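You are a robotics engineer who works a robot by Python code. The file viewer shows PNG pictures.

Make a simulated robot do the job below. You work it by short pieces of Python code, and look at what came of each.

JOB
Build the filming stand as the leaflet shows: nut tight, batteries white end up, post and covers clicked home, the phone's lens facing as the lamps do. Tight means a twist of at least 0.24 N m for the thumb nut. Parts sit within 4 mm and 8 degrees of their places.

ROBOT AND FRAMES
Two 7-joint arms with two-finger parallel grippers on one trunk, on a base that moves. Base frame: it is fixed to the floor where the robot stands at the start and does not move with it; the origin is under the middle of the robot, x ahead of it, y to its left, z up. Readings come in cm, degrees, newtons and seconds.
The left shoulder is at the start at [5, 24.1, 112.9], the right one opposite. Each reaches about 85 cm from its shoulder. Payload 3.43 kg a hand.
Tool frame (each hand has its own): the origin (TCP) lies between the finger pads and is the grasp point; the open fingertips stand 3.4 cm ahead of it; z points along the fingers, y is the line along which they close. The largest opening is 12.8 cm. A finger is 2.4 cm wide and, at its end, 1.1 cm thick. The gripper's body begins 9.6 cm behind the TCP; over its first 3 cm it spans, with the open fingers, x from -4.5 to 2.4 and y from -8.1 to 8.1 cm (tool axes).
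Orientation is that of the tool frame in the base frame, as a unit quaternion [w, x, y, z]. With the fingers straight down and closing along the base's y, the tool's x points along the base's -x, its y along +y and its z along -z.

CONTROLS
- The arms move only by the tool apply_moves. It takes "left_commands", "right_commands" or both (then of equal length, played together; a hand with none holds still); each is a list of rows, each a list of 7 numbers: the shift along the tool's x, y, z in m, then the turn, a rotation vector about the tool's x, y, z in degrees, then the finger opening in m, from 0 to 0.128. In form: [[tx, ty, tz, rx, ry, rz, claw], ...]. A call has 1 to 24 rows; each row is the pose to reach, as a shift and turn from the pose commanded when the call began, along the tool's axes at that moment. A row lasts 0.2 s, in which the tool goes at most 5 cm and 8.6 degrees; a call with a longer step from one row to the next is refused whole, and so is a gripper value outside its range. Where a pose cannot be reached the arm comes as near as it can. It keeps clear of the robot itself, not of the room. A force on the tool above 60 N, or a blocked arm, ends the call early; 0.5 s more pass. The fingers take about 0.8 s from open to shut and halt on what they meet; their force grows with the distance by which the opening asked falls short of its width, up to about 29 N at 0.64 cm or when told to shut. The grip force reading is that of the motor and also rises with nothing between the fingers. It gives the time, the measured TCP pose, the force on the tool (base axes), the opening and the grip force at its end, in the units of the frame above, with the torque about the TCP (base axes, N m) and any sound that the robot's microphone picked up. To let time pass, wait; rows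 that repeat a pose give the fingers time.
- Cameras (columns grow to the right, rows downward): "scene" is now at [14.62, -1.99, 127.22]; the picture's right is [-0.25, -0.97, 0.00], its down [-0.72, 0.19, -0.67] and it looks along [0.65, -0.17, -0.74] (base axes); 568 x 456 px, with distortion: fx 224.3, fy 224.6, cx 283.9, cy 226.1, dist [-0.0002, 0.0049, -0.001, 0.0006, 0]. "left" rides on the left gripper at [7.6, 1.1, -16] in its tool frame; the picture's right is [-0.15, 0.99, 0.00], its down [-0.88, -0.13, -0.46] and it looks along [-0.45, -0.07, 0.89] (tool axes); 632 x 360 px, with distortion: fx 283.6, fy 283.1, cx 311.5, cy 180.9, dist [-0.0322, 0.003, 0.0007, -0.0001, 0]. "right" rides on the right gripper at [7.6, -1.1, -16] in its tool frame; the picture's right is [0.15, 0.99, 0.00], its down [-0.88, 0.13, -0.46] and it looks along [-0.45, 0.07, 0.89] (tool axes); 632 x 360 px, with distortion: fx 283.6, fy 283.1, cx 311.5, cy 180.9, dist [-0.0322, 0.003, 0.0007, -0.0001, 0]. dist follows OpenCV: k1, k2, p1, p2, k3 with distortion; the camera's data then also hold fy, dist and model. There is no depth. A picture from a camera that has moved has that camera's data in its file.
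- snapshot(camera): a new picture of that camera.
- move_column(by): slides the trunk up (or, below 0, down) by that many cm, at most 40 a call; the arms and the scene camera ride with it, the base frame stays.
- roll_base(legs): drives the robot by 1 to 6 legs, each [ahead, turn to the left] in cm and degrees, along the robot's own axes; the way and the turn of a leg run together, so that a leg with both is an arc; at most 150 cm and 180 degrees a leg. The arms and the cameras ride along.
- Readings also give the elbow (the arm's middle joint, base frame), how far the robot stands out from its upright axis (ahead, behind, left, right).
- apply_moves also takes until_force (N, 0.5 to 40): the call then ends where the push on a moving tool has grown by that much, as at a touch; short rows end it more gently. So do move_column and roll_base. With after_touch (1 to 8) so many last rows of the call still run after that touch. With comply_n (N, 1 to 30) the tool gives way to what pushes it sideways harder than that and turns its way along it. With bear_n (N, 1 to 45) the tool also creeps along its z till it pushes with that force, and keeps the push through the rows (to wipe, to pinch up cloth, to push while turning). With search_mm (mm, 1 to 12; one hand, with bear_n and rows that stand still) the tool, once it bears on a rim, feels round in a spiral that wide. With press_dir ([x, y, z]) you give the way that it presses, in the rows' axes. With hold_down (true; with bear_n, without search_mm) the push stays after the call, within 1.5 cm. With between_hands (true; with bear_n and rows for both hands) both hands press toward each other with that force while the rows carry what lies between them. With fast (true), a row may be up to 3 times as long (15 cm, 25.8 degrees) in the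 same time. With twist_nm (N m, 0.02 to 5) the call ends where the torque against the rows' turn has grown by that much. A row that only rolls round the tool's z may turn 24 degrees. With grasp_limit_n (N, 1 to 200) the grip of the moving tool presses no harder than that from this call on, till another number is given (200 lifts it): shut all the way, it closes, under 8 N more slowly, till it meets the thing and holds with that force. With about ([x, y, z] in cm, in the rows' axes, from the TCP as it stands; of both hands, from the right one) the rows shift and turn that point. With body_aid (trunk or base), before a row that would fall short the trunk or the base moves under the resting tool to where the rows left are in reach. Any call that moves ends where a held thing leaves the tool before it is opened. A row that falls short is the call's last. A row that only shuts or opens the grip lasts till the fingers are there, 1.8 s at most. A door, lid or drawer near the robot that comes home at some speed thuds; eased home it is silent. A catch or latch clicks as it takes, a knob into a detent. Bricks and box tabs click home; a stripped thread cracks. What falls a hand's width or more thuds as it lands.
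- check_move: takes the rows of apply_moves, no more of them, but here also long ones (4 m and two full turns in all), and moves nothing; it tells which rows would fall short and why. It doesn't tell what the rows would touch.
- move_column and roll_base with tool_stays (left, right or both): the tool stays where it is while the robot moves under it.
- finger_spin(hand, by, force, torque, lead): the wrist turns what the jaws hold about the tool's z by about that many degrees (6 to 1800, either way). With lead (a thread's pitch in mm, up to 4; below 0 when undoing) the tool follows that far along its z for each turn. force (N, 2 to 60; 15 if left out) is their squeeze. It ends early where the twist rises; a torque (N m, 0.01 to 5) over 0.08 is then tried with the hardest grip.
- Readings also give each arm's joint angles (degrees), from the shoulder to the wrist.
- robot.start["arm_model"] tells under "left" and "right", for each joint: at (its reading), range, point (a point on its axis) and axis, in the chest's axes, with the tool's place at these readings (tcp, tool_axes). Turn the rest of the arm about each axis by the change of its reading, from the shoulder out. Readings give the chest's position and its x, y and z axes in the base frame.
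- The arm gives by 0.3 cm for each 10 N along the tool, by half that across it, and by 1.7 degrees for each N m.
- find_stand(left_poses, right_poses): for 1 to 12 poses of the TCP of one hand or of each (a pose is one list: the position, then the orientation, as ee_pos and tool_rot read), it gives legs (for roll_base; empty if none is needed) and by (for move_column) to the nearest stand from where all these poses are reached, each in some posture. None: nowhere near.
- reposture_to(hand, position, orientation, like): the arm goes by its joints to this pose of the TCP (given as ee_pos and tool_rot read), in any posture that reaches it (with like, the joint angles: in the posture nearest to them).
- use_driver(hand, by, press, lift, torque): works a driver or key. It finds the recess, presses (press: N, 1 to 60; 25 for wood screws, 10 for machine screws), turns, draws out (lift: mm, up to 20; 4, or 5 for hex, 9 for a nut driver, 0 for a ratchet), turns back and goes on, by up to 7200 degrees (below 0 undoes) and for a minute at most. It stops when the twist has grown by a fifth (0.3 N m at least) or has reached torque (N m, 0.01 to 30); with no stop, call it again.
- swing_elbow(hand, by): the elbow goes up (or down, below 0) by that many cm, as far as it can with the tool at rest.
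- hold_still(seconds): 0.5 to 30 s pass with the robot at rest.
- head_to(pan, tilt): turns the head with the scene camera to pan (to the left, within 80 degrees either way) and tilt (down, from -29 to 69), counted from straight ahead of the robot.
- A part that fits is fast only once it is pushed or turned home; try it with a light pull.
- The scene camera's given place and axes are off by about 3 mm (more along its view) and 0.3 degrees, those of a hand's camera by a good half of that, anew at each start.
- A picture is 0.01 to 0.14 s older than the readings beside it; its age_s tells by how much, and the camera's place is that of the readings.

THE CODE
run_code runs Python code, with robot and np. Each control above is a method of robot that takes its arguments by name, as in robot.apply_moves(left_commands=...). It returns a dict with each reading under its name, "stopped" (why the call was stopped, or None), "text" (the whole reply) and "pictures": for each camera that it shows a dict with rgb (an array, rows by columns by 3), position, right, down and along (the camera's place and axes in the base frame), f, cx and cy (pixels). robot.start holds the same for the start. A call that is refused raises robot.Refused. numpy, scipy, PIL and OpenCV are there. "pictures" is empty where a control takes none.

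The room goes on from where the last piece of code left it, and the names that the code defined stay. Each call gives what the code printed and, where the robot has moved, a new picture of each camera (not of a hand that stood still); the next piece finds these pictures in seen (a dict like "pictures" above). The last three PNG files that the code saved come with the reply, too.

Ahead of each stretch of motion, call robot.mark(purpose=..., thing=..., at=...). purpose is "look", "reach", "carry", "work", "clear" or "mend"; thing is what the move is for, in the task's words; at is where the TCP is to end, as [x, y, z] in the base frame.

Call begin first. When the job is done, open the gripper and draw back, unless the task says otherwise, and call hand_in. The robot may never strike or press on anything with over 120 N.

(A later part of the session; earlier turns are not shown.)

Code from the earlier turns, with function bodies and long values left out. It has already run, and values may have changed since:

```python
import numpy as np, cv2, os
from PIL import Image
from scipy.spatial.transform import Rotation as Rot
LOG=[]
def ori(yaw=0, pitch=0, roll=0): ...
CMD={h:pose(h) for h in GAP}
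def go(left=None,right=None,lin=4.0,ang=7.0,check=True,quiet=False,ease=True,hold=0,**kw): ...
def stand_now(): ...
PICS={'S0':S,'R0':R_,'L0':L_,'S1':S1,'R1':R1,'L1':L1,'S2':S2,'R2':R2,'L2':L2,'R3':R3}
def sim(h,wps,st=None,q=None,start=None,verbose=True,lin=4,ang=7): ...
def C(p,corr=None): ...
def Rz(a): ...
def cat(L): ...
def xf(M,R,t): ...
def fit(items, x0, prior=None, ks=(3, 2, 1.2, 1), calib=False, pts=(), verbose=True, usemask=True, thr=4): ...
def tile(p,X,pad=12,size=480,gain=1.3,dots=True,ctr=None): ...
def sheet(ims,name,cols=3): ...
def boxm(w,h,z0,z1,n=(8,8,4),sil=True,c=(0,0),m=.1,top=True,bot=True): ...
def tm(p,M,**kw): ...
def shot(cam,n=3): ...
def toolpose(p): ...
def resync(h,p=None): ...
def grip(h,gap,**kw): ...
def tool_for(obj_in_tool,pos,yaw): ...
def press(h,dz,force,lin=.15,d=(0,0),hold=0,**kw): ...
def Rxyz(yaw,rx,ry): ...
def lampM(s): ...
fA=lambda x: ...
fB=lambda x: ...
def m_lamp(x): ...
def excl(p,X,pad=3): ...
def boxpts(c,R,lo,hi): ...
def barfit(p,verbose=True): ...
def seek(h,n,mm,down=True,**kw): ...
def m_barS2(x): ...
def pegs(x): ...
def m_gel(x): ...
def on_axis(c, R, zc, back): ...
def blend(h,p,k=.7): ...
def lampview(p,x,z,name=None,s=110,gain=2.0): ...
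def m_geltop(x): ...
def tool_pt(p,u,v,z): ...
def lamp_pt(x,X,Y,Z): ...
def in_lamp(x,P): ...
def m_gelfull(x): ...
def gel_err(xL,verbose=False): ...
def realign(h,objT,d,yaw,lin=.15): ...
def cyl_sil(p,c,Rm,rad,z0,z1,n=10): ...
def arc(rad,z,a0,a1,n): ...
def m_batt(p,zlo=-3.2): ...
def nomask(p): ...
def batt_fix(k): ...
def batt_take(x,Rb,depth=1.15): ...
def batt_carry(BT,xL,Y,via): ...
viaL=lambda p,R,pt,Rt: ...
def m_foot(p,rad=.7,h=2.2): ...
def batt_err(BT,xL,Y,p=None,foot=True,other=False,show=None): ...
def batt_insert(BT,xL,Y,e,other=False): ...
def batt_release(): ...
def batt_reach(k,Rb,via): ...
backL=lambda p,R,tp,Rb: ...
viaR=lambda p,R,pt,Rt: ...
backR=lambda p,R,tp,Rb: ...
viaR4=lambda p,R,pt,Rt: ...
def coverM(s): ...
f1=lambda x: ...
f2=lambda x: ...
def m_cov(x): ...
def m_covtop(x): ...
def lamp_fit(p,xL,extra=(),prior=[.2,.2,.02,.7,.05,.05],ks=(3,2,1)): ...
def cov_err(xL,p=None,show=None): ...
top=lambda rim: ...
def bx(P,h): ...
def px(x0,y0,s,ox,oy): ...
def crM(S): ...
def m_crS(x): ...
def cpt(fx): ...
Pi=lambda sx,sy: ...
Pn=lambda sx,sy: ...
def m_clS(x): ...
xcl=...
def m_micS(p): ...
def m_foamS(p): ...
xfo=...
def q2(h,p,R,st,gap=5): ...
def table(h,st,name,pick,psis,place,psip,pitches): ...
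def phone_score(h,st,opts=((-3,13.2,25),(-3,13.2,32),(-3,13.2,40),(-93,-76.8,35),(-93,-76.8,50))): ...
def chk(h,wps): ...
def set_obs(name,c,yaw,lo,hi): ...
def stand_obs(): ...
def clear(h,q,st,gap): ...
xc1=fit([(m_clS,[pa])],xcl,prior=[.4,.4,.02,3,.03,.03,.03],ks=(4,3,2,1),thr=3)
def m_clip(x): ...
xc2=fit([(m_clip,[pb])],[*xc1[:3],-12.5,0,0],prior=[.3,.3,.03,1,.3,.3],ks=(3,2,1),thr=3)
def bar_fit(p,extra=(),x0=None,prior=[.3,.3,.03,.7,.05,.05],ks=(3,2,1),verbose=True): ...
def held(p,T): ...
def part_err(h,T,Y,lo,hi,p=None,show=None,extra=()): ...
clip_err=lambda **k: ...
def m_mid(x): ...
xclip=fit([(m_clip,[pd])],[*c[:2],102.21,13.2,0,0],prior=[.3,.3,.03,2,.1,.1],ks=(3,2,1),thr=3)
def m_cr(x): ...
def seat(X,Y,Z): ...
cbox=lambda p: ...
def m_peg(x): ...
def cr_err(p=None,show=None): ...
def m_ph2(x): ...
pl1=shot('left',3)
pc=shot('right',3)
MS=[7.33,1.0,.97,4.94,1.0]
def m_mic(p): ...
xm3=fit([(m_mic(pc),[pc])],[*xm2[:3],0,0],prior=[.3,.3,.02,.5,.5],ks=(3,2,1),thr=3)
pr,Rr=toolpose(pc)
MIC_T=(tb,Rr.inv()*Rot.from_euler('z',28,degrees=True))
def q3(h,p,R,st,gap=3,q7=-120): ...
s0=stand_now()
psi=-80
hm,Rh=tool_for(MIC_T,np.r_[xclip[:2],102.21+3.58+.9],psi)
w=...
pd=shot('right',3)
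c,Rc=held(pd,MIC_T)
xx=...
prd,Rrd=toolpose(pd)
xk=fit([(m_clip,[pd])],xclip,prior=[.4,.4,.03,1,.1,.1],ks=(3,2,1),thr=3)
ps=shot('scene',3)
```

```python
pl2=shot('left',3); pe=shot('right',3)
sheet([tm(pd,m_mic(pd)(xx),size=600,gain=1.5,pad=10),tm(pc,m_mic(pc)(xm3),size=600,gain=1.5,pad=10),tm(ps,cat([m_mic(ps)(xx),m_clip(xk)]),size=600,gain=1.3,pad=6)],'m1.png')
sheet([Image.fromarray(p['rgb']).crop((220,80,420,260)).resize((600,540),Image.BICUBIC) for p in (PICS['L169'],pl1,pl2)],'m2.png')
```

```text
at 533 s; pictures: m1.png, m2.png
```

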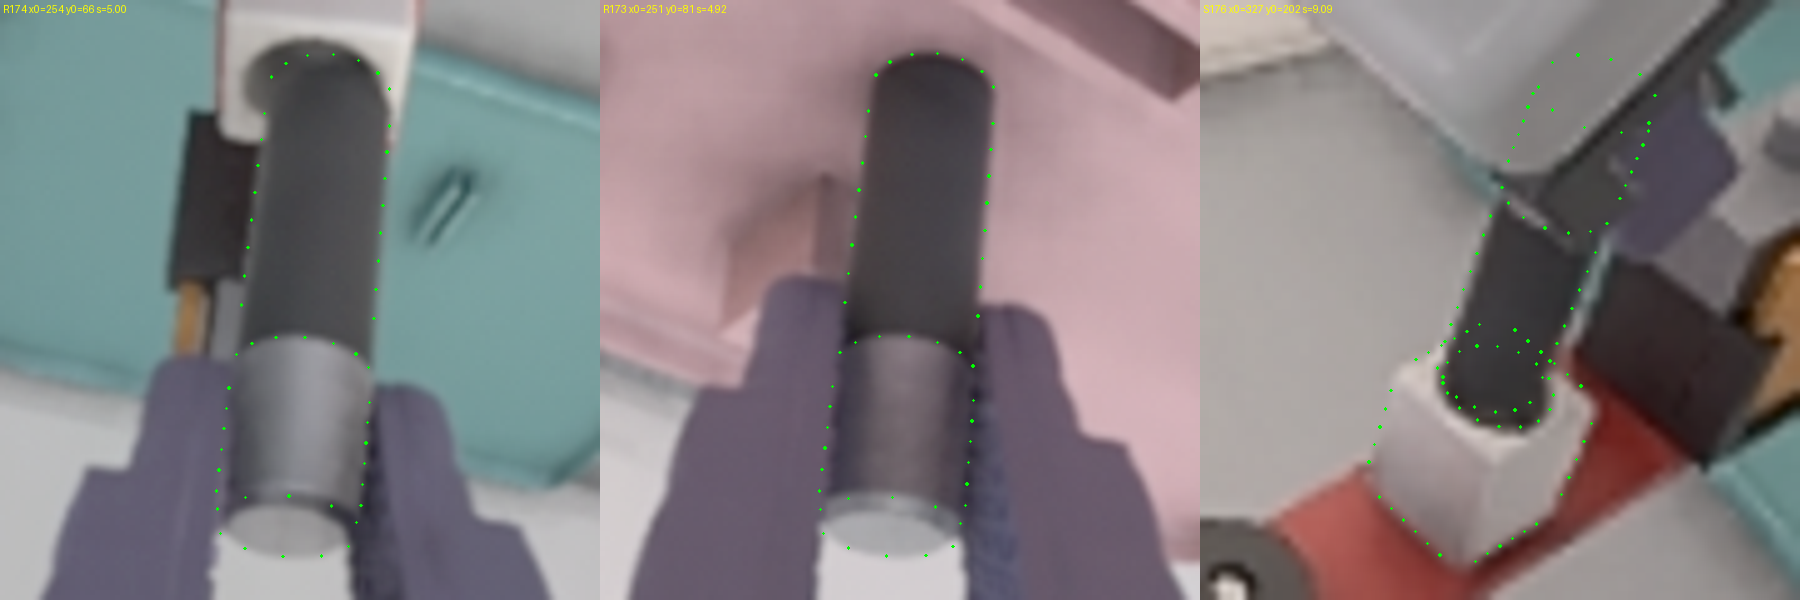

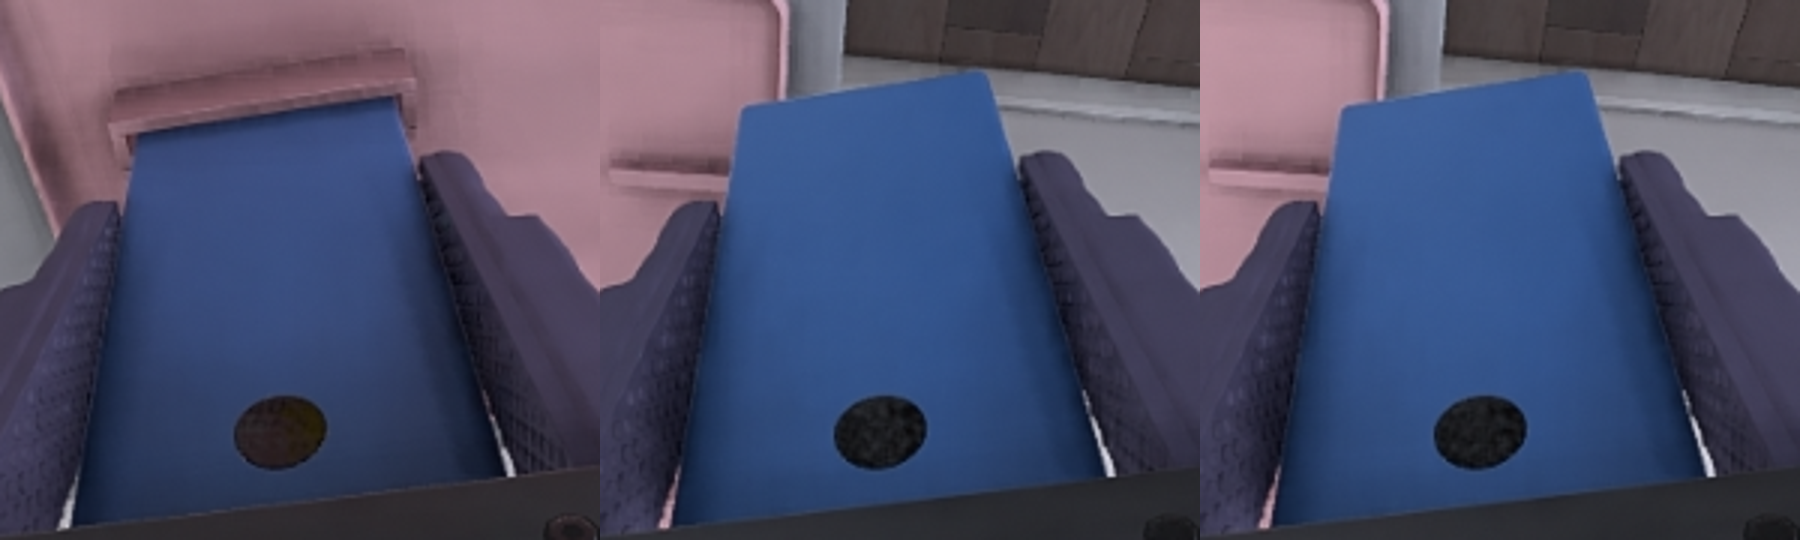

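```python
robot.mark(purpose='mend',thing='microphone that slid in the fingers, over the well',at=[54.8,-15.4,114.0])
MIC_T=(Rrd.inv().apply(xx[:3]-prd),Rrd.inv()*Rot.from_matrix(Rxyz(0,xx[3],xx[4]))*Rot.from_euler('z',psi,degrees=True))
CMD['right']=(prd,Rrd); p,R=CMD['right']
d=np.r_[(xk[:2]-xx[:2])*.85,0]
r=go(right=[(p+[0,0,.3],R,0),(p+d+[0,0,.35],R,0)],lin=.15,hold=3,check=False,ease=False)
def mic_err(p=None,show=None):
    global MIC_T
    p=p or shot('right',3); pr,Rr=toolpose(p); CMD['right']=(pr,Rr); c,Rc=held(p,MIC_T); ax=Rc.apply([0,0,1])
    x=fit([(m_mic(p),[p])],[*c,-np.degrees(ax[1]),np.degrees(ax[0])],prior=[.3,.3,.3,1,1],ks=(3,2,1),thr=3)
    excl(p,boxpts(x[:3],Rot.identity(),(-1,-1,0),(1,1,7.4)),pad=1)
    k=fit([(m_clip,[p])],xk,prior=[.4,.4,.03,.5,.05,.05],ks=(3,2,1),thr=3); p.pop('mask')
    print(p['name'],'mic in tool',Rr.inv().apply(x[:3]-pr),'foot - well rim',x[:3]-k[:3]-[0,0,3.58],'by stored grip',c-k[:3]-[0,0,3.58])
    if show:
        s=shot('scene',3); sheet([tm(p,cat([m_mic(p)(x),m_clip(k)]),size=700,gain=1.5,pad=6),tile(s,[x[:3]],pad=25,size=700,dots=False,gain=1.4)],show)
    return x,k
xx,xk=mic_err(show='m1.png')
```

```text
t 534.8 stopped=None
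 right p=[54.9, -15.42, 113.93] ypr=[-80.4  40.5   0.7] F=[0.1, -0.2, 0.0] M=[-0.02, 0.0, 0.0] gap=1.87 gf=29.0 elbow=[47.23, -27.91, 142.47] q=[141.6, 29.4, -120.1, 127.2, -64.7, 105.3, -16.1]
  [left_mean force]: [0.14, 0.21, -1.86]
  [right_mean force]: [-0.09, 0.24, 0.25]
  [right joints allow a turn about the tool's z of]: [200.0, -160.0]
  [stops so far]: 1
x  [ 54.95 -15.92 105.88   3.82   0.75] 
sd [0.02 0.06 0.06 0.58 0.42]
R179:32/0.51
x  [ 55.   -16.29 102.28  12.46  -0.02  -0.01] 
sd [0.01 0.04 0.04 0.39 0.05 0.05]
R179:22/0.31
R179 mic in tool [ 4.78 -0.06  6.46] foot - well rim [-0.05  0.37  0.02] by stored grip [ 0.03 -0.05 -0.1 ]
at 535 s; pictures: scene, m1.png
```

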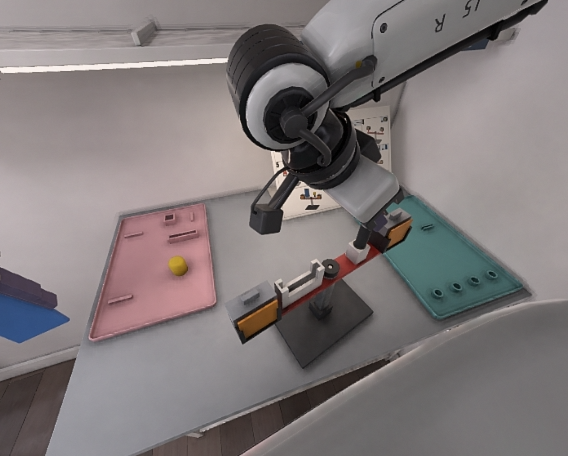

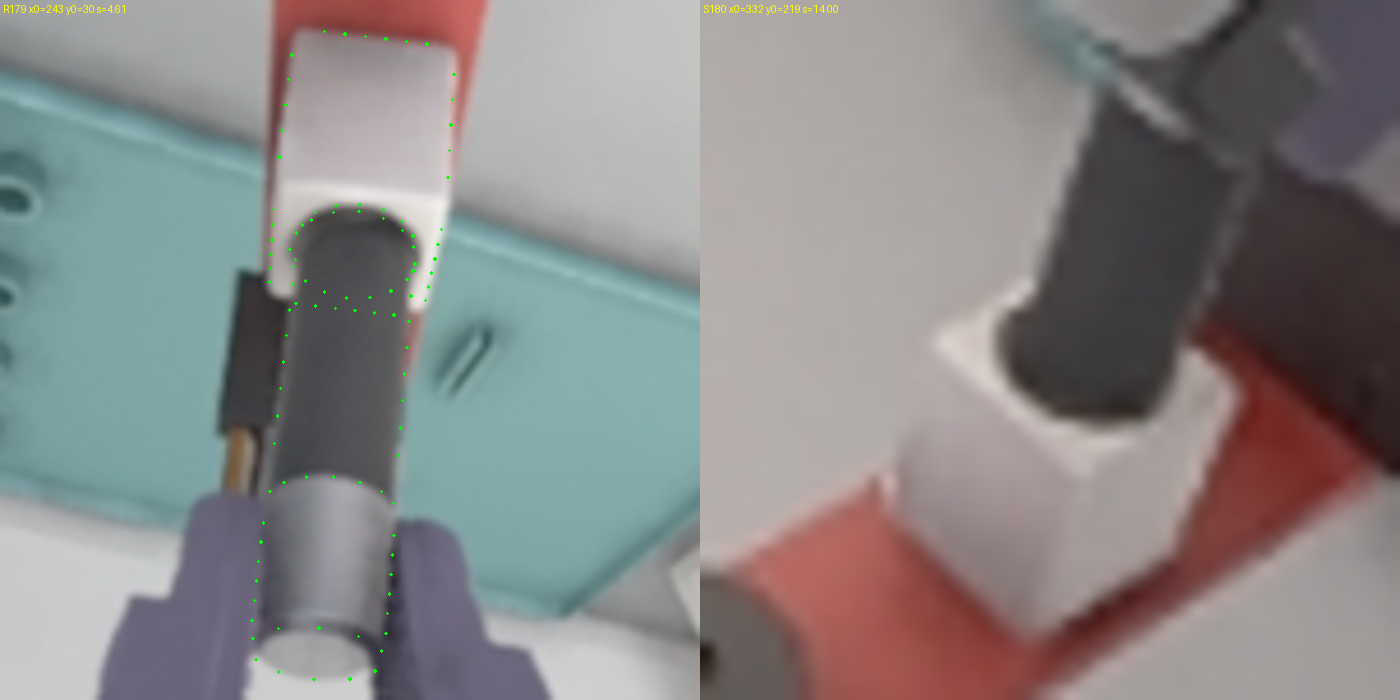

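```python
ps=shot('scene',6); pe=shot('right',4); prr,Rrr=toolpose(pe)
def m_micb(p,z0,z1):
    def f(x):
        Rm_=Rxyz(0,x[3],x[4]); c=np.array(x[:3]); M2,a2,b2=cyl_sil(p,c,Rm_,.97,z0,z1,10); return xf(M2,Rm_,c)
    return f
def m_clipv(x): return xf(cat([boxm(2.8,2.8,0,3.58,(6,6,5),m=.18)]),Rxyz(*x[3:6]),x[:3])
ps['mask']=np.zeros(ps['rgb'].shape[:2],bool); excl(ps,boxpts(xx[:3],Rot.identity(),(-1,-1,0),(1,1,7.4)),pad=0)
ks_=fit([(m_clipv,[ps])],xk,prior=[.4,.4,.02,.3,.05,.05],ks=(2,1.2,1),thr=3)
ps['mask']=np.zeros(ps['rgb'].shape[:2],bool)
c,Rc=held(pe,MIC_T)
ms_=fit([(m_micb(ps,.6,3.3),[ps])],[*c,2,0],prior=[.4,.4,.01,.3,.3],ks=(2,1.2,1),thr=3)
v=ks_[:2]-C(ps)['position'][:2]; v/=np.linalg.norm(v); lat=np.array([v[1],-v[0]]); print('view',v,'lateral offset of the foot',lat,(ms_[:2]-ks_[:2])@lat)
sheet([tm(ps,cat([m_micb(ps,.6,3.3)(ms_),m_clipv(ks_)]),size=800,gain=1.4,pad=6),tile(pe,[c],pad=28,size=800,gain=2.2,dots=False)],'m1.png')
```

```text
x  [ 55.07 -16.45 102.27  12.53  -0.02  -0.01] 
sd [0.03 0.03 0.02 0.31 0.05 0.05]
S181:22/0.32
x  [ 54.58 -15.98 105.76   2.05  -0.07] 
sd [0.25 0.29 0.01 0.3  0.31]
S181:20/0.40
view [ 0.68 -0.73] lateral offset of the foot [-0.73 -0.68] 0.04070527135752934
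at 535 s; pictures: m1.png
```

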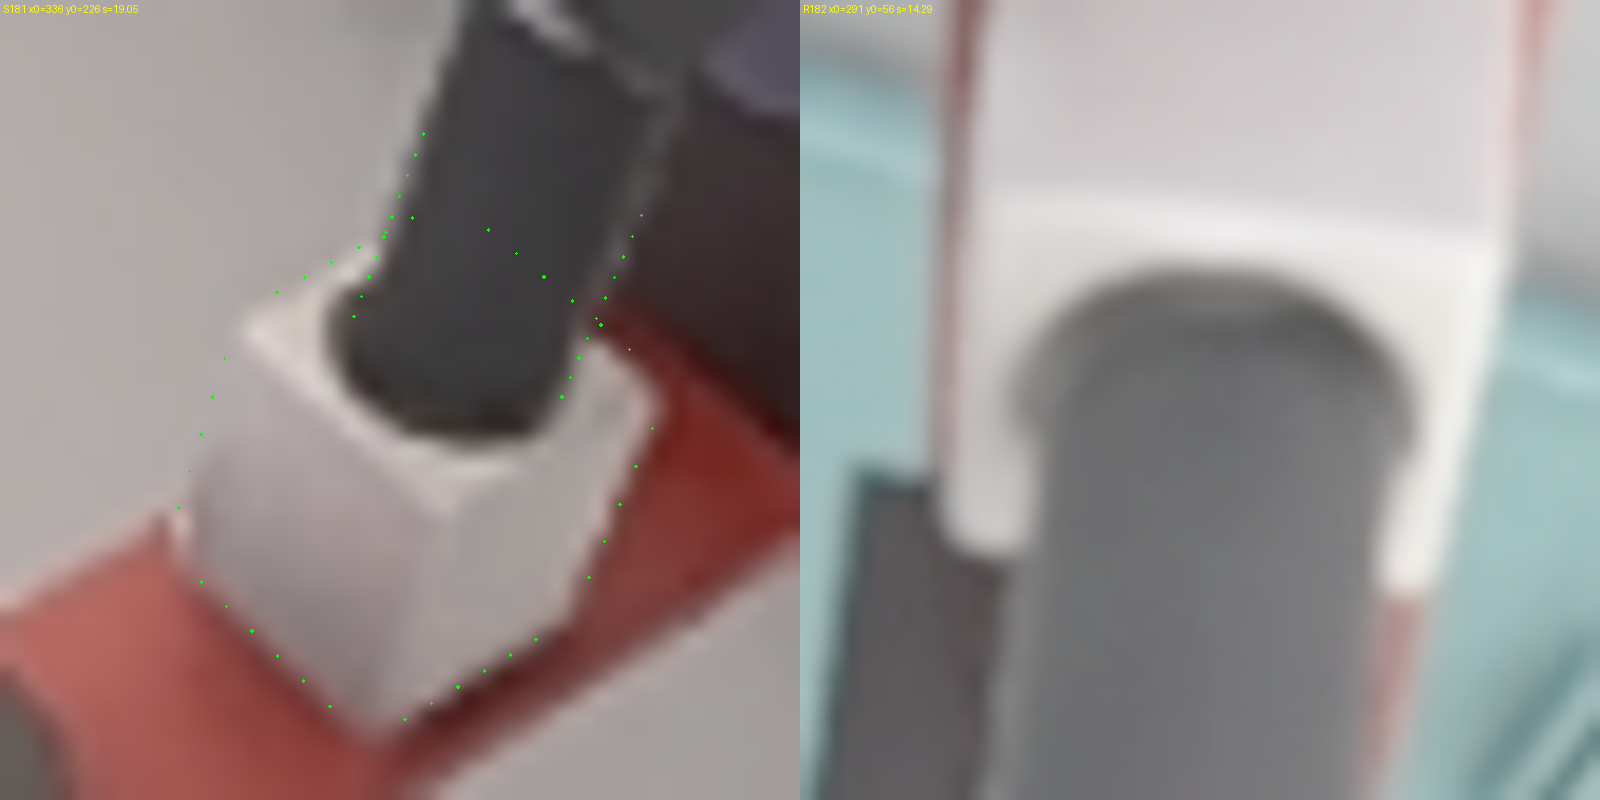

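```python
robot.mark(purpose='work',thing='lower the microphone into the clip',at=[54.8,-15.1,111.9])
CMD['right']=(prr,Rrr); p,R=CMD['right']; d=Rz(13)@np.array([-0.03,0.24,0])
r=go(right=[(p+d+[0,0,.05],R,0),(p+d+[0,0,.05],R,0)],lin=.1,hold=2,check=False,ease=False)
pe=shot('right',4); ps=shot('scene',5); c,Rc=held(pe,MIC_T)
sheet([tile(ps,[c],pad=21,size=800,gain=1.4,dots=False),tile(pe,[c],pad=28,size=800,gain=2.2,dots=False)],'m1.png')
```

```text
t 535.9 stopped=None
 right p=[54.65, -15.31, 114.05] ypr=[-80.4  40.3   0.7] F=[0.1, 0.3, -0.5] M=[-0.01, 0.01, -0.01] gap=1.87 gf=29.2 elbow=[47.23, -27.91, 142.47] q=[141.7, 29.4, -119.9, 127.3, -64.4, 105.4, -16.0]
  [left_mean force]: [0.15, 0.09, -1.58]
  [right_mean force]: [0.6, 0.22, -0.18]
  [right joints allow a turn about the tool's z of]: [200.0, -160.0]
  [stops so far]: 1
at 536 s; pictures: scene, m1.png
```

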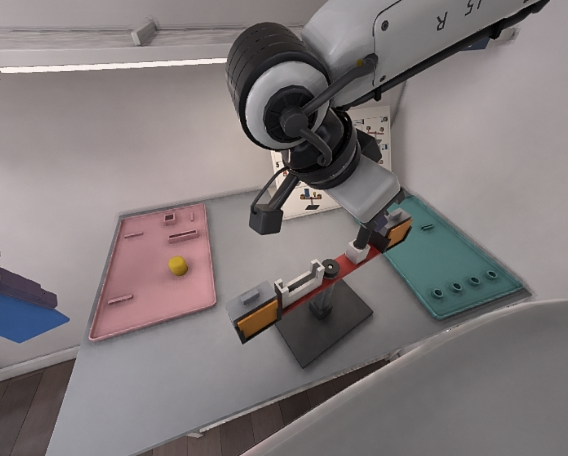

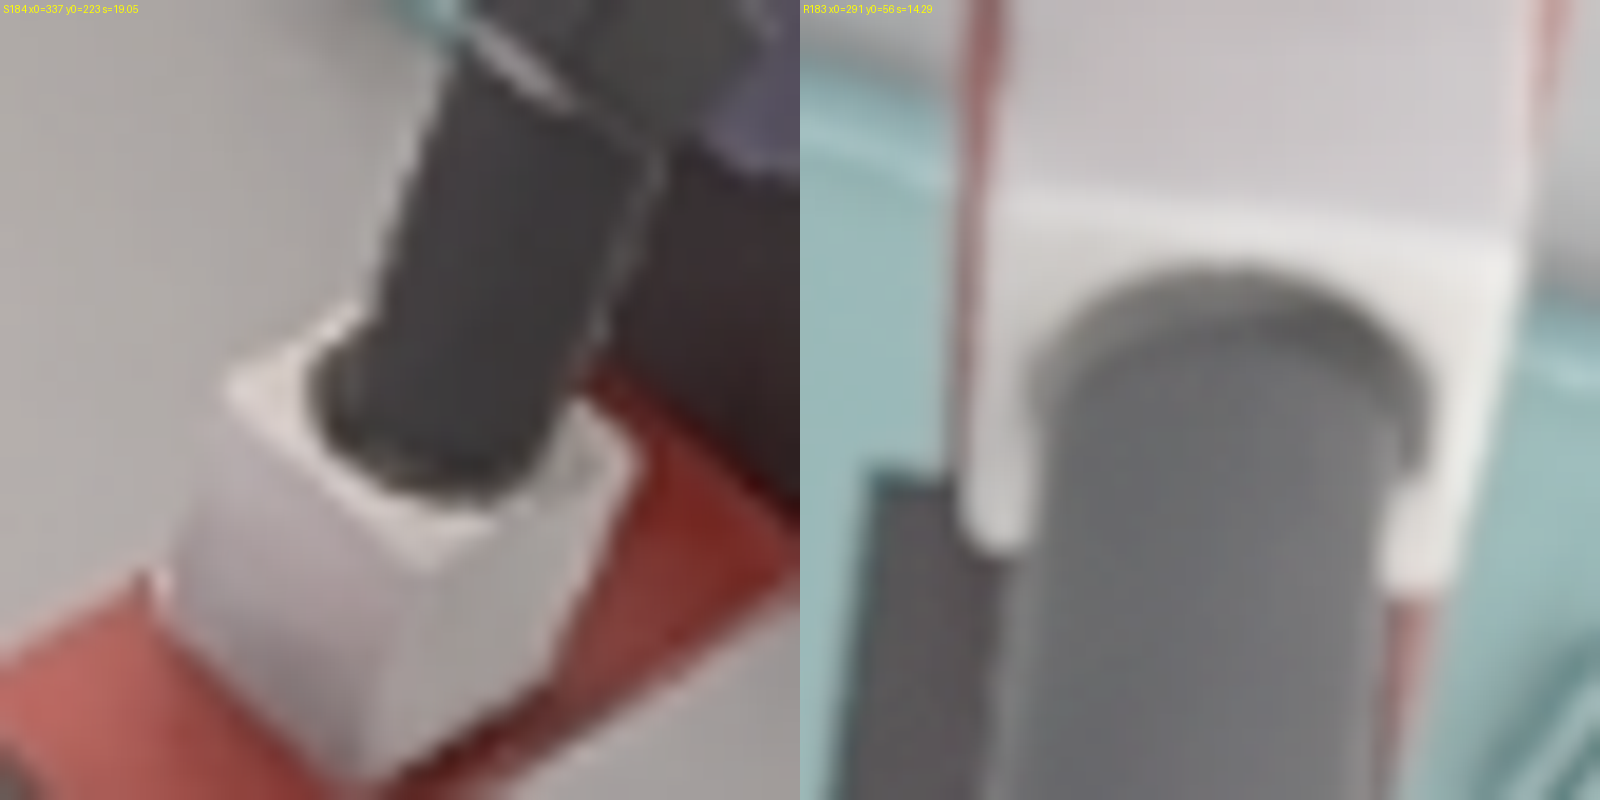

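```python
resync('right',pe); p,R=CMD['right']; d=Rz(13)@np.array([0.02,0.17,0])
r=go(right=[(p+d+[0,0,-.02],R,0),(p+d+[0,0,-2.5],R,0)],lin=.15,hold=1,check=False,ease=False,until_force=3)
pe=shot('right',4); ps=shot('scene',5); c,Rc=held(pe,MIC_T); print(c)
sheet([tile(ps,[c+[0,0,2]],pad=28,size=800,gain=1.4,dots=False),tile(pe,[c+[0,0,3]],pad=70,size=800,gain=1.8,dots=False)],'m1.png')
```

```text
t 540.0 stopped=stopped in row 18 (right hand): the force on the tool changed by as much as was asked; the commanded pose now lies on the row's line, as far along as the tool got
 right p=[54.78, -15.22, 112.29] ypr=[-80.3  40.4   0.9] F=[0.4, 0.3, -1.1] M=[-0.01, -0.01, -0.01] gap=1.87 gf=28.8 elbow=[47.75, -27.56, 142.19] q=[139.2, 28.3, -120.7, 128.3, -66.1, 103.5, -13.5]
  [right joints allow a turn about the tool's z of]: [200.0, -160.0]
  [stops so far]: 1
  [stopped in row 18 (right hand)]: the force on the tool changed by as much as was asked; the commanded pose now lies on the row's line, as far along as the tool got
[ 54.83 -16.15 104.  ]
at 540 s; pictures: scene, right, m1.png
```

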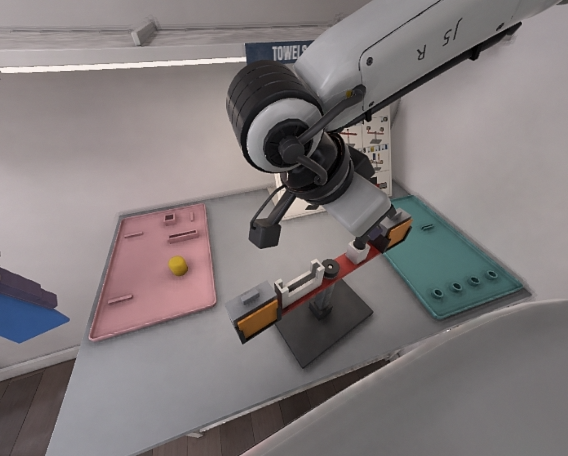

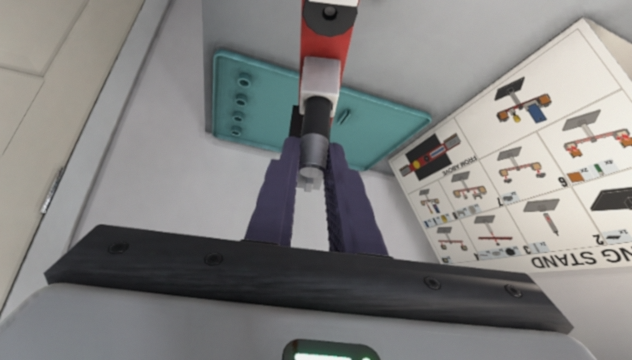

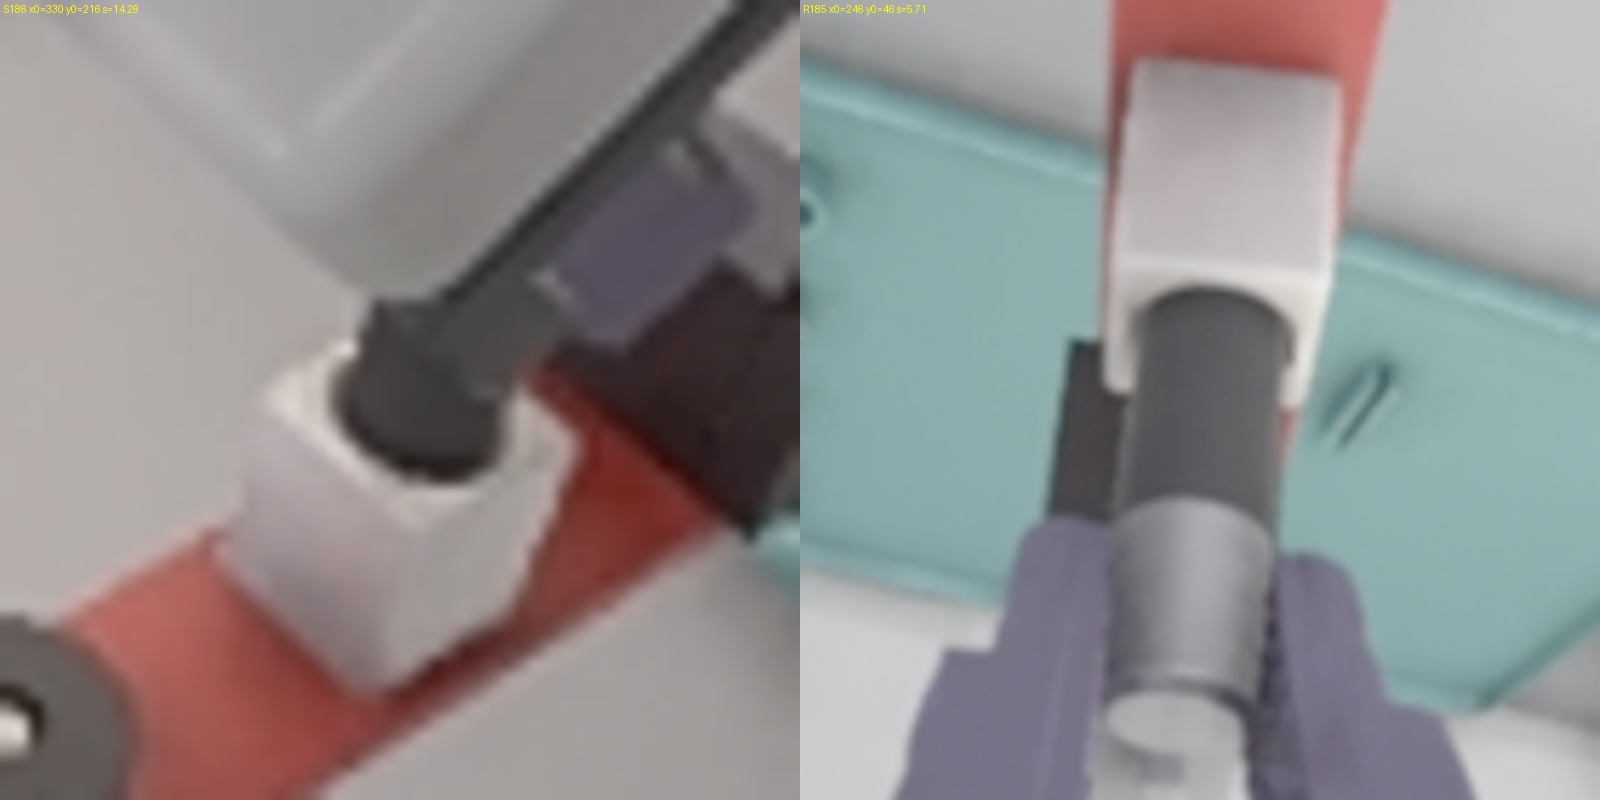

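```python
def m_well(xc,p):
    def f(x):
        v=C(p)['position']-xc[:3]; a=np.arctan2(v[1],v[0]); return xf(arc(x[1],3.58-x[0],a+np.pi-.9,a+np.pi+.9,9),np.eye(3),xc[:3])
    return f
for n,xc_ in (('R141',xc1),('R142',xc2),('L19',xcl),('L22',xcl),('L21',xcl)):
    print(n,fit([(m_well(xc_,PICS[n]),[PICS[n]])],[1.9,1.04],prior=[1,.01],ks=(5,3,2),thr=1.5,usemask=False,verbose=False))
z0=toolpose(pe)[0][2]; resync('right',pe)
r=press('right',-1.2,8,lin=.12); print(r.get('heard'))
pe=shot('right',4); c,Rc=held(pe,MIC_T)
xx=fit([(lambda x:xf(tuple(a[[*range(0,12),*range(28,35),*range(42,52)]] for a in m_mic(pe)(x)),np.eye(3),[0,0,0]),[pe])],[*c,1,0],prior=[.1,.1,.5,1,1],ks=(3,2,1),thr=3)
print(toolpose(pe)[0][2]-z0,c)
```

```text
R141 [1.46 1.04]
R142 [1.57 1.04]
L19 [1.76 1.04]
L22 [1.84 1.04]
L21 [2.3  1.04]
t 541.2 stopped=stopped in row 4 (right hand): the force on the tool changed by as much as was asked; the commanded pose now lies on the row's line, as far along as the tool got
 right p=[54.74, -15.22, 112.3] ypr=[-80.3  40.4   0.9] F=[0.0, -0.6, -0.1] M=[-0.02, 0.02, 0.03] gap=1.87 gf=29.0 elbow=[48.05, -27.23, 142.01] q=[139.2, 28.4, -120.6, 128.3, -66.1, 103.6, -13.4]
  [right joints allow a turn about the tool's z of]: [200.0, -160.0]
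  [stops so far]: 1
  [stopped in row 4 (right hand)]: the force on the tool changed by as much as was asked; the commanded pose now lies on the row's line, as far along as the tool got
None
x  [ 54.82 -16.22 104.04   0.57  -0.11] 
sd [0.07 0.11 0.05 0.82 0.72]
R187:9/0.28
0.00836452432383794 [ 54.8  -16.15 104.01]
at 541 s; pictures: scene
```

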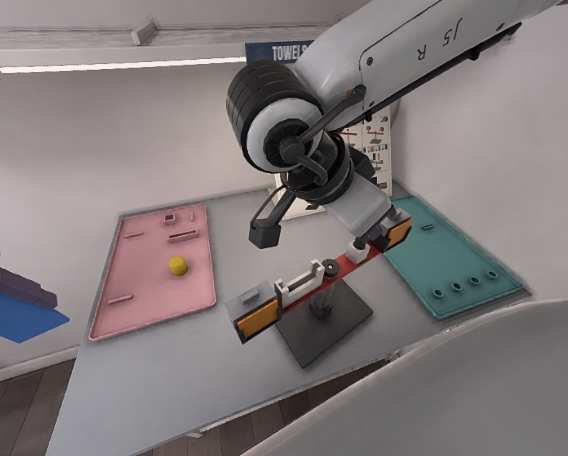

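```python
MICPOS=np.array([54.98,-16.35,104.02]); set_obs('micS',MICPOS,0,[-.9,-.9,0],[.9,.9,7.45])
s0=stand_now(); fo=np.array([75.9,19.4,86.38])
for pt in (0,10,20,30):
    print('pitch',pt,'pick',{s:q3('right',on_axis(fo,ori(s,pt),89.2,2.2),ori(s,pt),s0,gap=5)[0] for s in (-30,0,20,35)})
    for s in (-100,-80,-60,-30,0,13,30):
        R_=ori(s,pt); a=q3('right',on_axis(MICPOS,R_,112.9+2.8,2.2),R_,s0,q7=-110-s); b=q3('right',on_axis(MICPOS,R_,108.2+2.8,2.2),R_,s0,q7=-110-s)
        print('    ',s,a,b[0])
```

```text
pitch 0 pick {-30: 6, 0: 6, 20: 5, 35: 5}
     -100 (14, array([ 156.,   59., -125.,  120.,  -52.,   96.,  -21.]), (15, 1)) 18
     -80 (14, array([ 156.,   59., -125.,  120.,  -52.,   96.,  -41.]), (13, 1)) 18
     -60 (14, array([ 156.,   59., -125.,  120.,  -52.,   96.,  -61.]), (12, 1)) 18
     -30 (14, array([ 156.,   59., -125.,  120.,  -52.,   96.,  -91.]), (12, 1)) 18
     0 (14, array([ 156.,   59., -125.,  120.,  -52.,   96., -121.]), (15, 1)) 18
     13 (14, array([ 156.,   59., -125.,  120.,  -52.,   96., -134.]), (15, 1)) 18
     30 (14, array([ 156.,   59., -125.,  120.,  -52.,   96., -151.]), (14, 1)) 18
pitch 10 pick {-30: 8, 0: 14, 20: 18, 35: 19}
     -100 (16, array([ 154.,   50., -125.,  119.,  -52.,   99.,  -19.]), (14, 6)) 20
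     -80 (14, array([ 156.,   51., -125.,  121.,  -54.,   97.,  -37.]), (11, 1)) 17
     -60 (12, array([ 158.,   53., -125.,  124.,  -55.,   96.,  -56.]), (9, 1)) 14
     -30 (15, array([ 147.,   61., -110.,  127.,  -60.,  100.,  -82.]), (9, 6)) 11
     0 (16, array([ 148.,   66., -110.,  128.,  -60.,   99., -114.]), (14, 4)) 10
     13 (16, array([ 149.,   68., -110.,  128.,  -60.,   98., -128.]), (14, 4)) 10
     30 (17, array([ 148.,   70., -110.,  127.,  -59.,   97., -147.]), (14, 4)) 11
pitch 20 pick {-30: 7, 0: 18, 20: 24, 35: 27}
     -100 (13, array([ 151.,   41., -125.,  117.,  -52.,  102.,  -16.]), (13, 6)) 18
     -80 (15, array([ 155.,   42., -125.,  122.,  -55.,   99.,  -33.]), (9, 1)) 16
     -60 (11, array([ 146.,   50., -110.,  128.,  -62.,  104.,  -45.]), (6, 6)) 11
     -30 (10, array([ 151.,   59., -110.,  134.,  -65.,   99.,  -75.]), (7, 4)) 4
     0 (7, array([ 126.,   70.,  -80.,  137.,  -68.,  104., -106.]), (12, 4)) 1
     13 (8, array([ 140.,   75.,  -95.,  136.,  -66.,   98., -124.]), (13, 4)) 1
     30 (10, array([ 139.,   79.,  -95.,  134.,  -64.,   96., -145.]), (13, 4)) 4
pitch 30 pick {-30: 5, 0: 20, 20: 28, 35: 33}
     -100 (9, array([ 148.,   33., -125.,  115.,  -53.,  106.,  -14.]), (12, 6)) 14
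     -80 (15, array([ 154.,   34., -125.,  123.,  -57.,  100.,  -29.]), (8, 6)) 16
     -60 (10, array([ 160.,   38., -125.,  131.,  -61.,   95.,  -44.]), (5, 1)) 8
     -30 (3, array([140.,  57., -95., 141., -72., 106., -65.]), (5, 4)) -3
     0 (-1, array([ 144.,   74.,  -95.,  145.,  -72.,   97., -104.]), (10, 4)) -8
     13 (0, array([ 144.,   81.,  -95.,  144.,  -71.,   94., -122.]), (12, 4)) -7
     30 (3, array([ 142.,   88.,  -95.,  141.,  -67.,   91., -147.]), (13, 4)) -3
at 541 s; pictures: none, as the robot has not moved
```

```python
robot.mark(purpose='clear',thing='microphone',at=[54.3,-12.3,115.8])
r=grip('right',3.2)
pf=shot('right',4); resync('right',pf)
def m_mic2(p):
    def f(x): # bottom x,y,z,rx,ry ; only what stands out of the clip
        Rm_=Rxyz(0,x[3],x[4]); c=np.array(x[:3]); H,rh,rb,zh,rt=MS
        M1,a,b=cyl_sil(p,c+Rm_@[0,0,H],Rm_,rh,zh+.3,H-.3,6); M2,a2,b2=cyl_sil(p,c,Rm_,rb,2.6,zh-.6,6)
        return xf(cat([M1,M2,arc(rh,zh,a-b+.3,a+b-.3,7),arc(rt,H,a-b+.3,a+b-.3,5),arc(rt-.05,H+.08,a+b+.4,a+2*np.pi-b-.4,5)]),Rm_,c)
    return f
xms=fit([(m_mic2(pf),[pf])],[*MICPOS,0,0],prior=[.2,.2,.05,2,2],ks=(3,2,1),thr=3)
excl(pf,boxpts(xms[:3],Rot.identity(),(-1,-1,1.8),(1,1,7.4)),pad=1); xk=fit([(m_clip,[pf])],xk,prior=[.4,.4,.03,.5,.05,.05],ks=(3,2,1),thr=3); pf.pop('mask')
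print('mic top - clip axis',xms[:3]+Rxyz(0,*xms[3:5])@[0,0,7.4]-xk[:3])
sheet([tm(pf,cat([m_mic2(pf)(xms),m_clip(xk)]),size=700,gain=1.5,pad=6)],'m1.png')
Rf=ori(13,10); gf=on_axis(fo,Rf,89.2,2.2); pref=gf-Rf.apply([0,0,4.5]); print(gf)
p,R=CMD['right']
wF=[(p-R.apply([0,0,2.5]),R,3.2),(p-R.apply([0,0,4.6])+[1,0,0],R,3.2),(np.array([62,-7,114.]),ori(-60,30),3.2),(np.array([69,5,106.]),ori(-15,17),5.4),(np.array([73.5,15.5,99.]),ori(10,11),5.4),(pref,Rf,5.4)]
q,last=sim('right',wF); q,last=sim('right',[(gf,Rf,5.4)],q=q,start=last); print(chk('right',wF+[(gf,Rf,5.4)]))
```

```text
t 542.0 stopped=None
 right p=[54.76, -15.21, 112.29] ypr=[-80.4  40.4   0.8] F=[-0.4, 0.0, 0.4] M=[0.0, 0.0, 0.0] gap=3.27 gf=0.1 elbow=[48.1, -27.52, 142.19] q=[139.1, 28.4, -120.6, 128.3, -66.1, 103.6, -13.4]
  [left_mean force]: [-0.26, -0.31, -1.66]
  [right_mean force]: [-0.28, -0.15, 0.4]
  [right joints allow a turn about the tool's z of]: [200.0, -160.0]
  [stops so far]: 1
x  [ 54.87 -16.56 104.    -1.03   0.52] 
sd [0.05 0.11 0.04 0.77 0.46]
R188:37/0.58
x  [ 54.88 -16.35 102.36  12.72  -0.02  -0.  ] 
sd [0.02 0.07 0.07 0.43 0.05 0.05]
R188:28/0.32
mic top - clip axis [ 0.05 -0.07  9.04]
[75.53 19.31 91.37]
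right rows 20 err 0.00 margin 8 (j6) q [  97.   -6. -107.   58.  -83.   73. -124.] elbow [ 58.  -8. 124.] 
    {'shelf': (8.2, 'row', 17, 'part', 4), 'lampL': (8.6, 'row', 13, 'part', 10), 'lampR': (4.9, 'row', 0, 'part', 14), 'bar': (6.4, 'row', 0, 'part', 11), 'foam': (1.7, 'row', 19, 'part', 14), 'clip': (4.8, 'row', 0, 'part', 11), 'cradleS': (6.7, 'row', 4, 'part', 11), 'holder': (10.5, 'row', 19, 'part', 11), 'micS': (-0.3, 'row', 0, 'part', 14), 'head': (5.6, 'row', 0, 'part', 4)}
right rows 2 err 0.00 margin 15 (j2) q [  92.   -8. -109.   54.  -85.   69. -126.] elbow [ 57.  -7. 122.] 
    {'shelf': (10.3, 'row', 0, 'part', 4), 'lampL': (8.8, 'row', 1, 'part', 1), 'lampR': (11.0, 'row', 1, 'part', 18), 'bar': (10.9, 'row', 1, 'part', 0), 'foam': (0.1, 'row', 0, 'part', 14), 'clip': (10.7, 'row', 1, 'part', 18), 'cradleS': (8.1, 'row', 1, 'part', 0), 'holder': (8.7, 'row', 1, 'part', 11), 'micS': (6.0, 'row', 1, 'part', 18)}
every row is in reach
at 542 s; pictures: scene, right, m1.png
```

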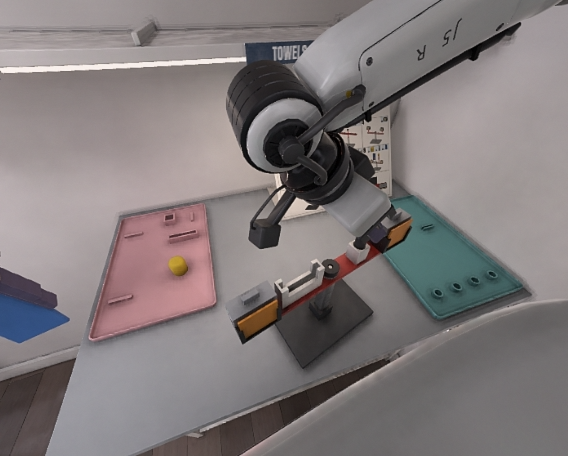

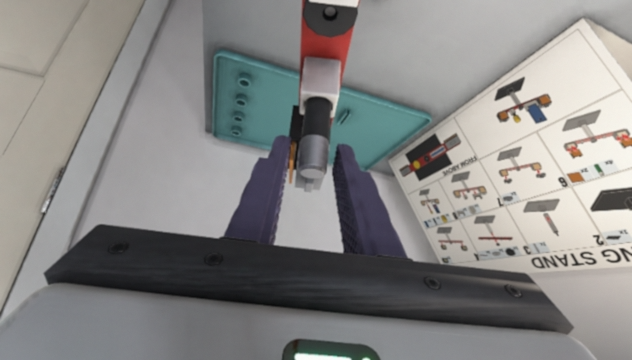

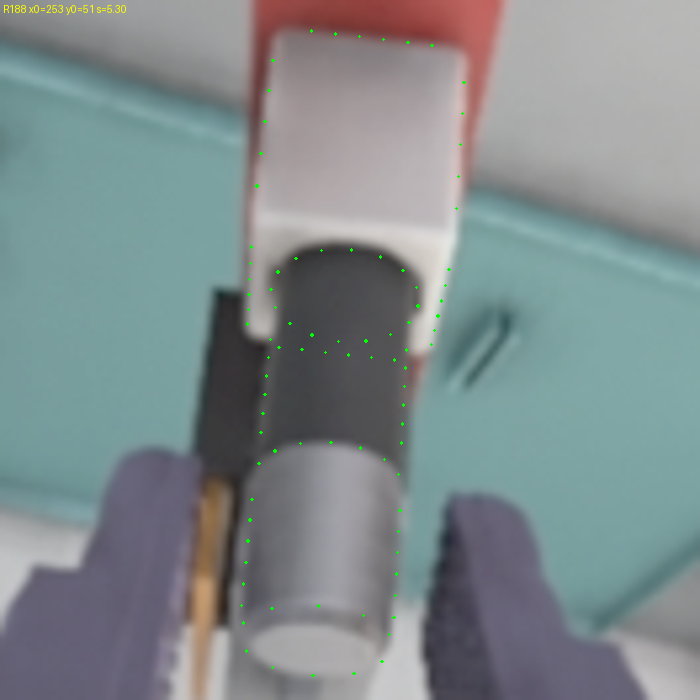

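```python
wF[0]=(p-R.apply([0,0,3.3]),R,3.2); wF[1]=(p-R.apply([0,0,4.9])+[.8,0,0],R,3.2); wF[2]=(np.array([62,-7,114.5]),ori(-60,30),3.2)
robot.mark(purpose='reach',thing='yellow foam',at=[float(v) for v in gf])
r=go(right=wF,hold=3,lin=3.2)
pa=shot('right',3)
xf1=fit([(m_foamS(pa),[pa])],np.r_[fo,xfo[3:]],prior=[.5,.5,.01,.1,.1,.1],ks=(4,3,2,1),thr=4)
sheet([tm(pa,m_foamS(pa)(xf1),size=700,gain=1.1),tile(shot('scene'),[MICPOS+[0,0,3]],pad=28,size=700,dots=False,gain=1.3)],'m1.png')
```

```text
t 547.0 stopped=None
 right p=[74.97, 19.21, 95.79] ypr=[12.8  9.8  0.3] F=[-0.3, 0.0, -0.4] M=[0.0, 0.02, -0.04] gap=5.41 gf=0.1 elbow=[57.29, -7.98, 124.6] q=[97.2, -6.1, -108.1, 58.1, -81.9, 72.2, -124.1]
  [left_mean force]: [0.31, 0.05, -1.57]
  [right_mean force]: [0.47, -0.02, 0.15]
  [right joints allow a turn about the tool's z of]: [300.0, -40.0]
  [stops so far]: 1
x  [76.22 19.39 86.38  4.26  1.9   0.56] 
sd [0.03 0.01 0.01 0.08 0.02 0.1 ]
R189:29/0.31
at 547 s; pictures: scene, right, m1.png
```

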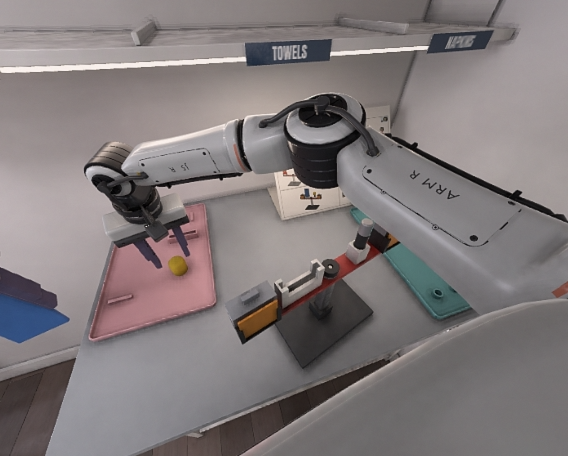

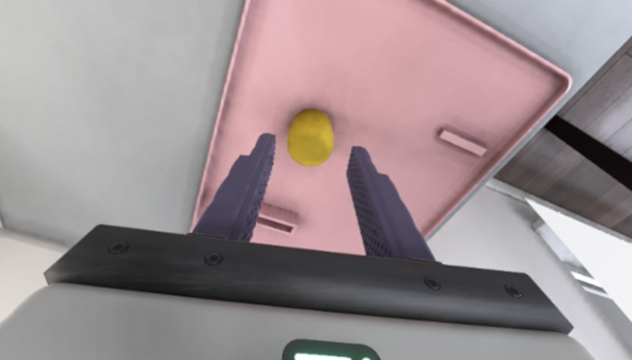

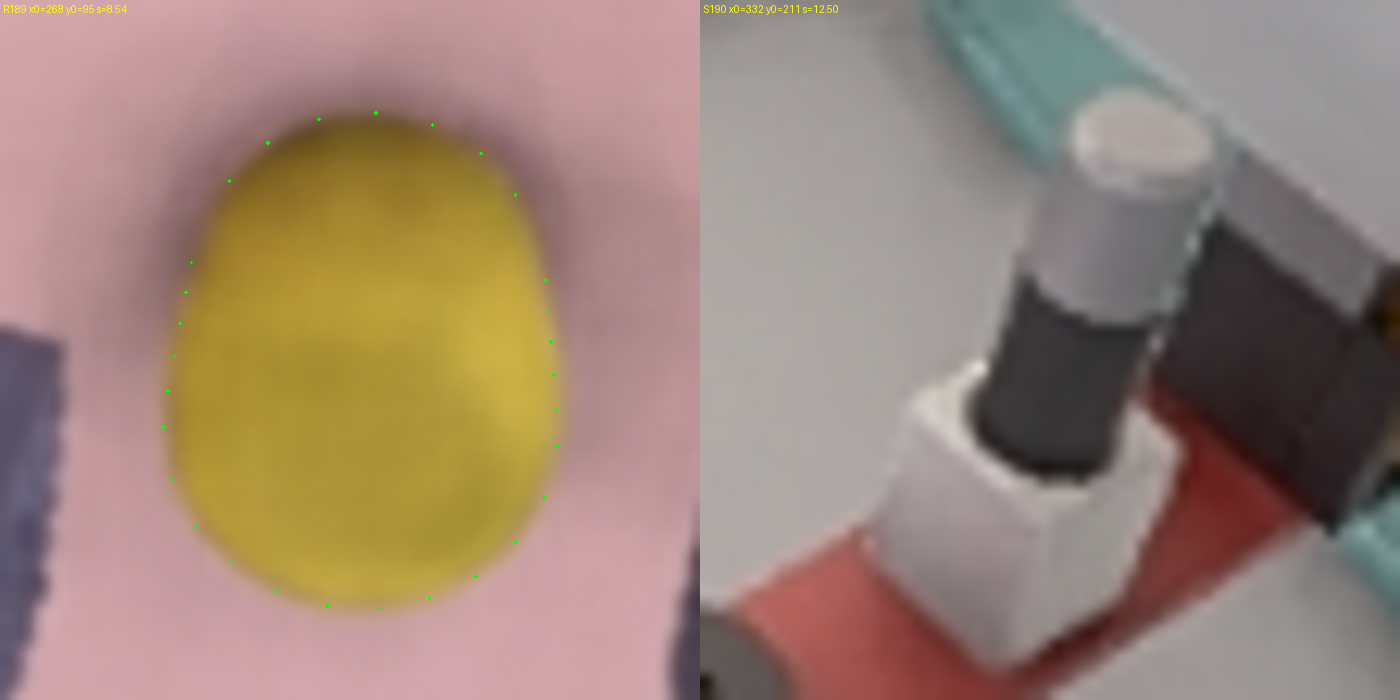

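```python
resync('right',pa); fo=xf1[:3].copy()
gf=on_axis(fo,Rf,88.8,2.2)
r=go(right=[(gf,Rf,5.0)],lin=1.6,check=False,hold=2,quiet=True)
pb=shot('right',3)
xf2=fit([(m_foamS(pb),[pb])],xf1,prior=[.3,.3,.01,.03,.02,.03],ks=(3,2,1),thr=4)
pr,Rr=toolpose(pb); print('foam bottom in tool',Rr.inv().apply(xf2[:3]-pr))
r=grip('right',0.0,grasp_limit_n=12)
pc=shot('right',3)
xf3=fit([(m_foamS(pc),[pc])],xf2,prior=[.3,.3,.01,.03,.02,.03],ks=(3,2,1),thr=4)
pr,Rr=toolpose(pc); print('foam bottom in tool',Rr.inv().apply(xf3[:3]-pr))
sheet([tm(pb,m_foamS(pb)(xf2),size=700,gain=1.1),tm(pc,m_foamS(pc)(xf3),size=700,gain=1.1)],'m1.png')
```

```text
x  [76.1  19.48 86.38  4.25  1.9   0.57] 
sd [0.02 0.01 0.01 0.03 0.01 0.03]
R191:29/0.37
foam bottom in tool [0.61 0.16 4.66]
t 549.7 stopped=None
 right p=[75.96, 19.24, 90.9] ypr=[12.8  9.9  0. ] F=[-0.3, -0.5, -0.8] M=[-0.02, 0.02, 0.04] gap=3.66 gf=10.3 elbow=[57.67, -6.75, 121.81] q=[91.6, -8.4, -110.3, 52.3, -84.1, 68.9, -126.6]
  [left_mean force]: [-0.05, 0.23, -1.69]
  [right_mean force]: [0.05, -0.08, 0.01]
  [right joints allow a turn about the tool's z of]: [300.0, -40.0]
  [stops so far]: 1
x  [76.16 19.38 86.38  4.25  1.91  0.58] 
sd [0.02 0.01 0.01 0.03 0.01 0.03]
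R192:23/0.40
foam bottom in tool [0.55 0.02 4.64]
at 550 s; pictures: scene, right, m1.png
```

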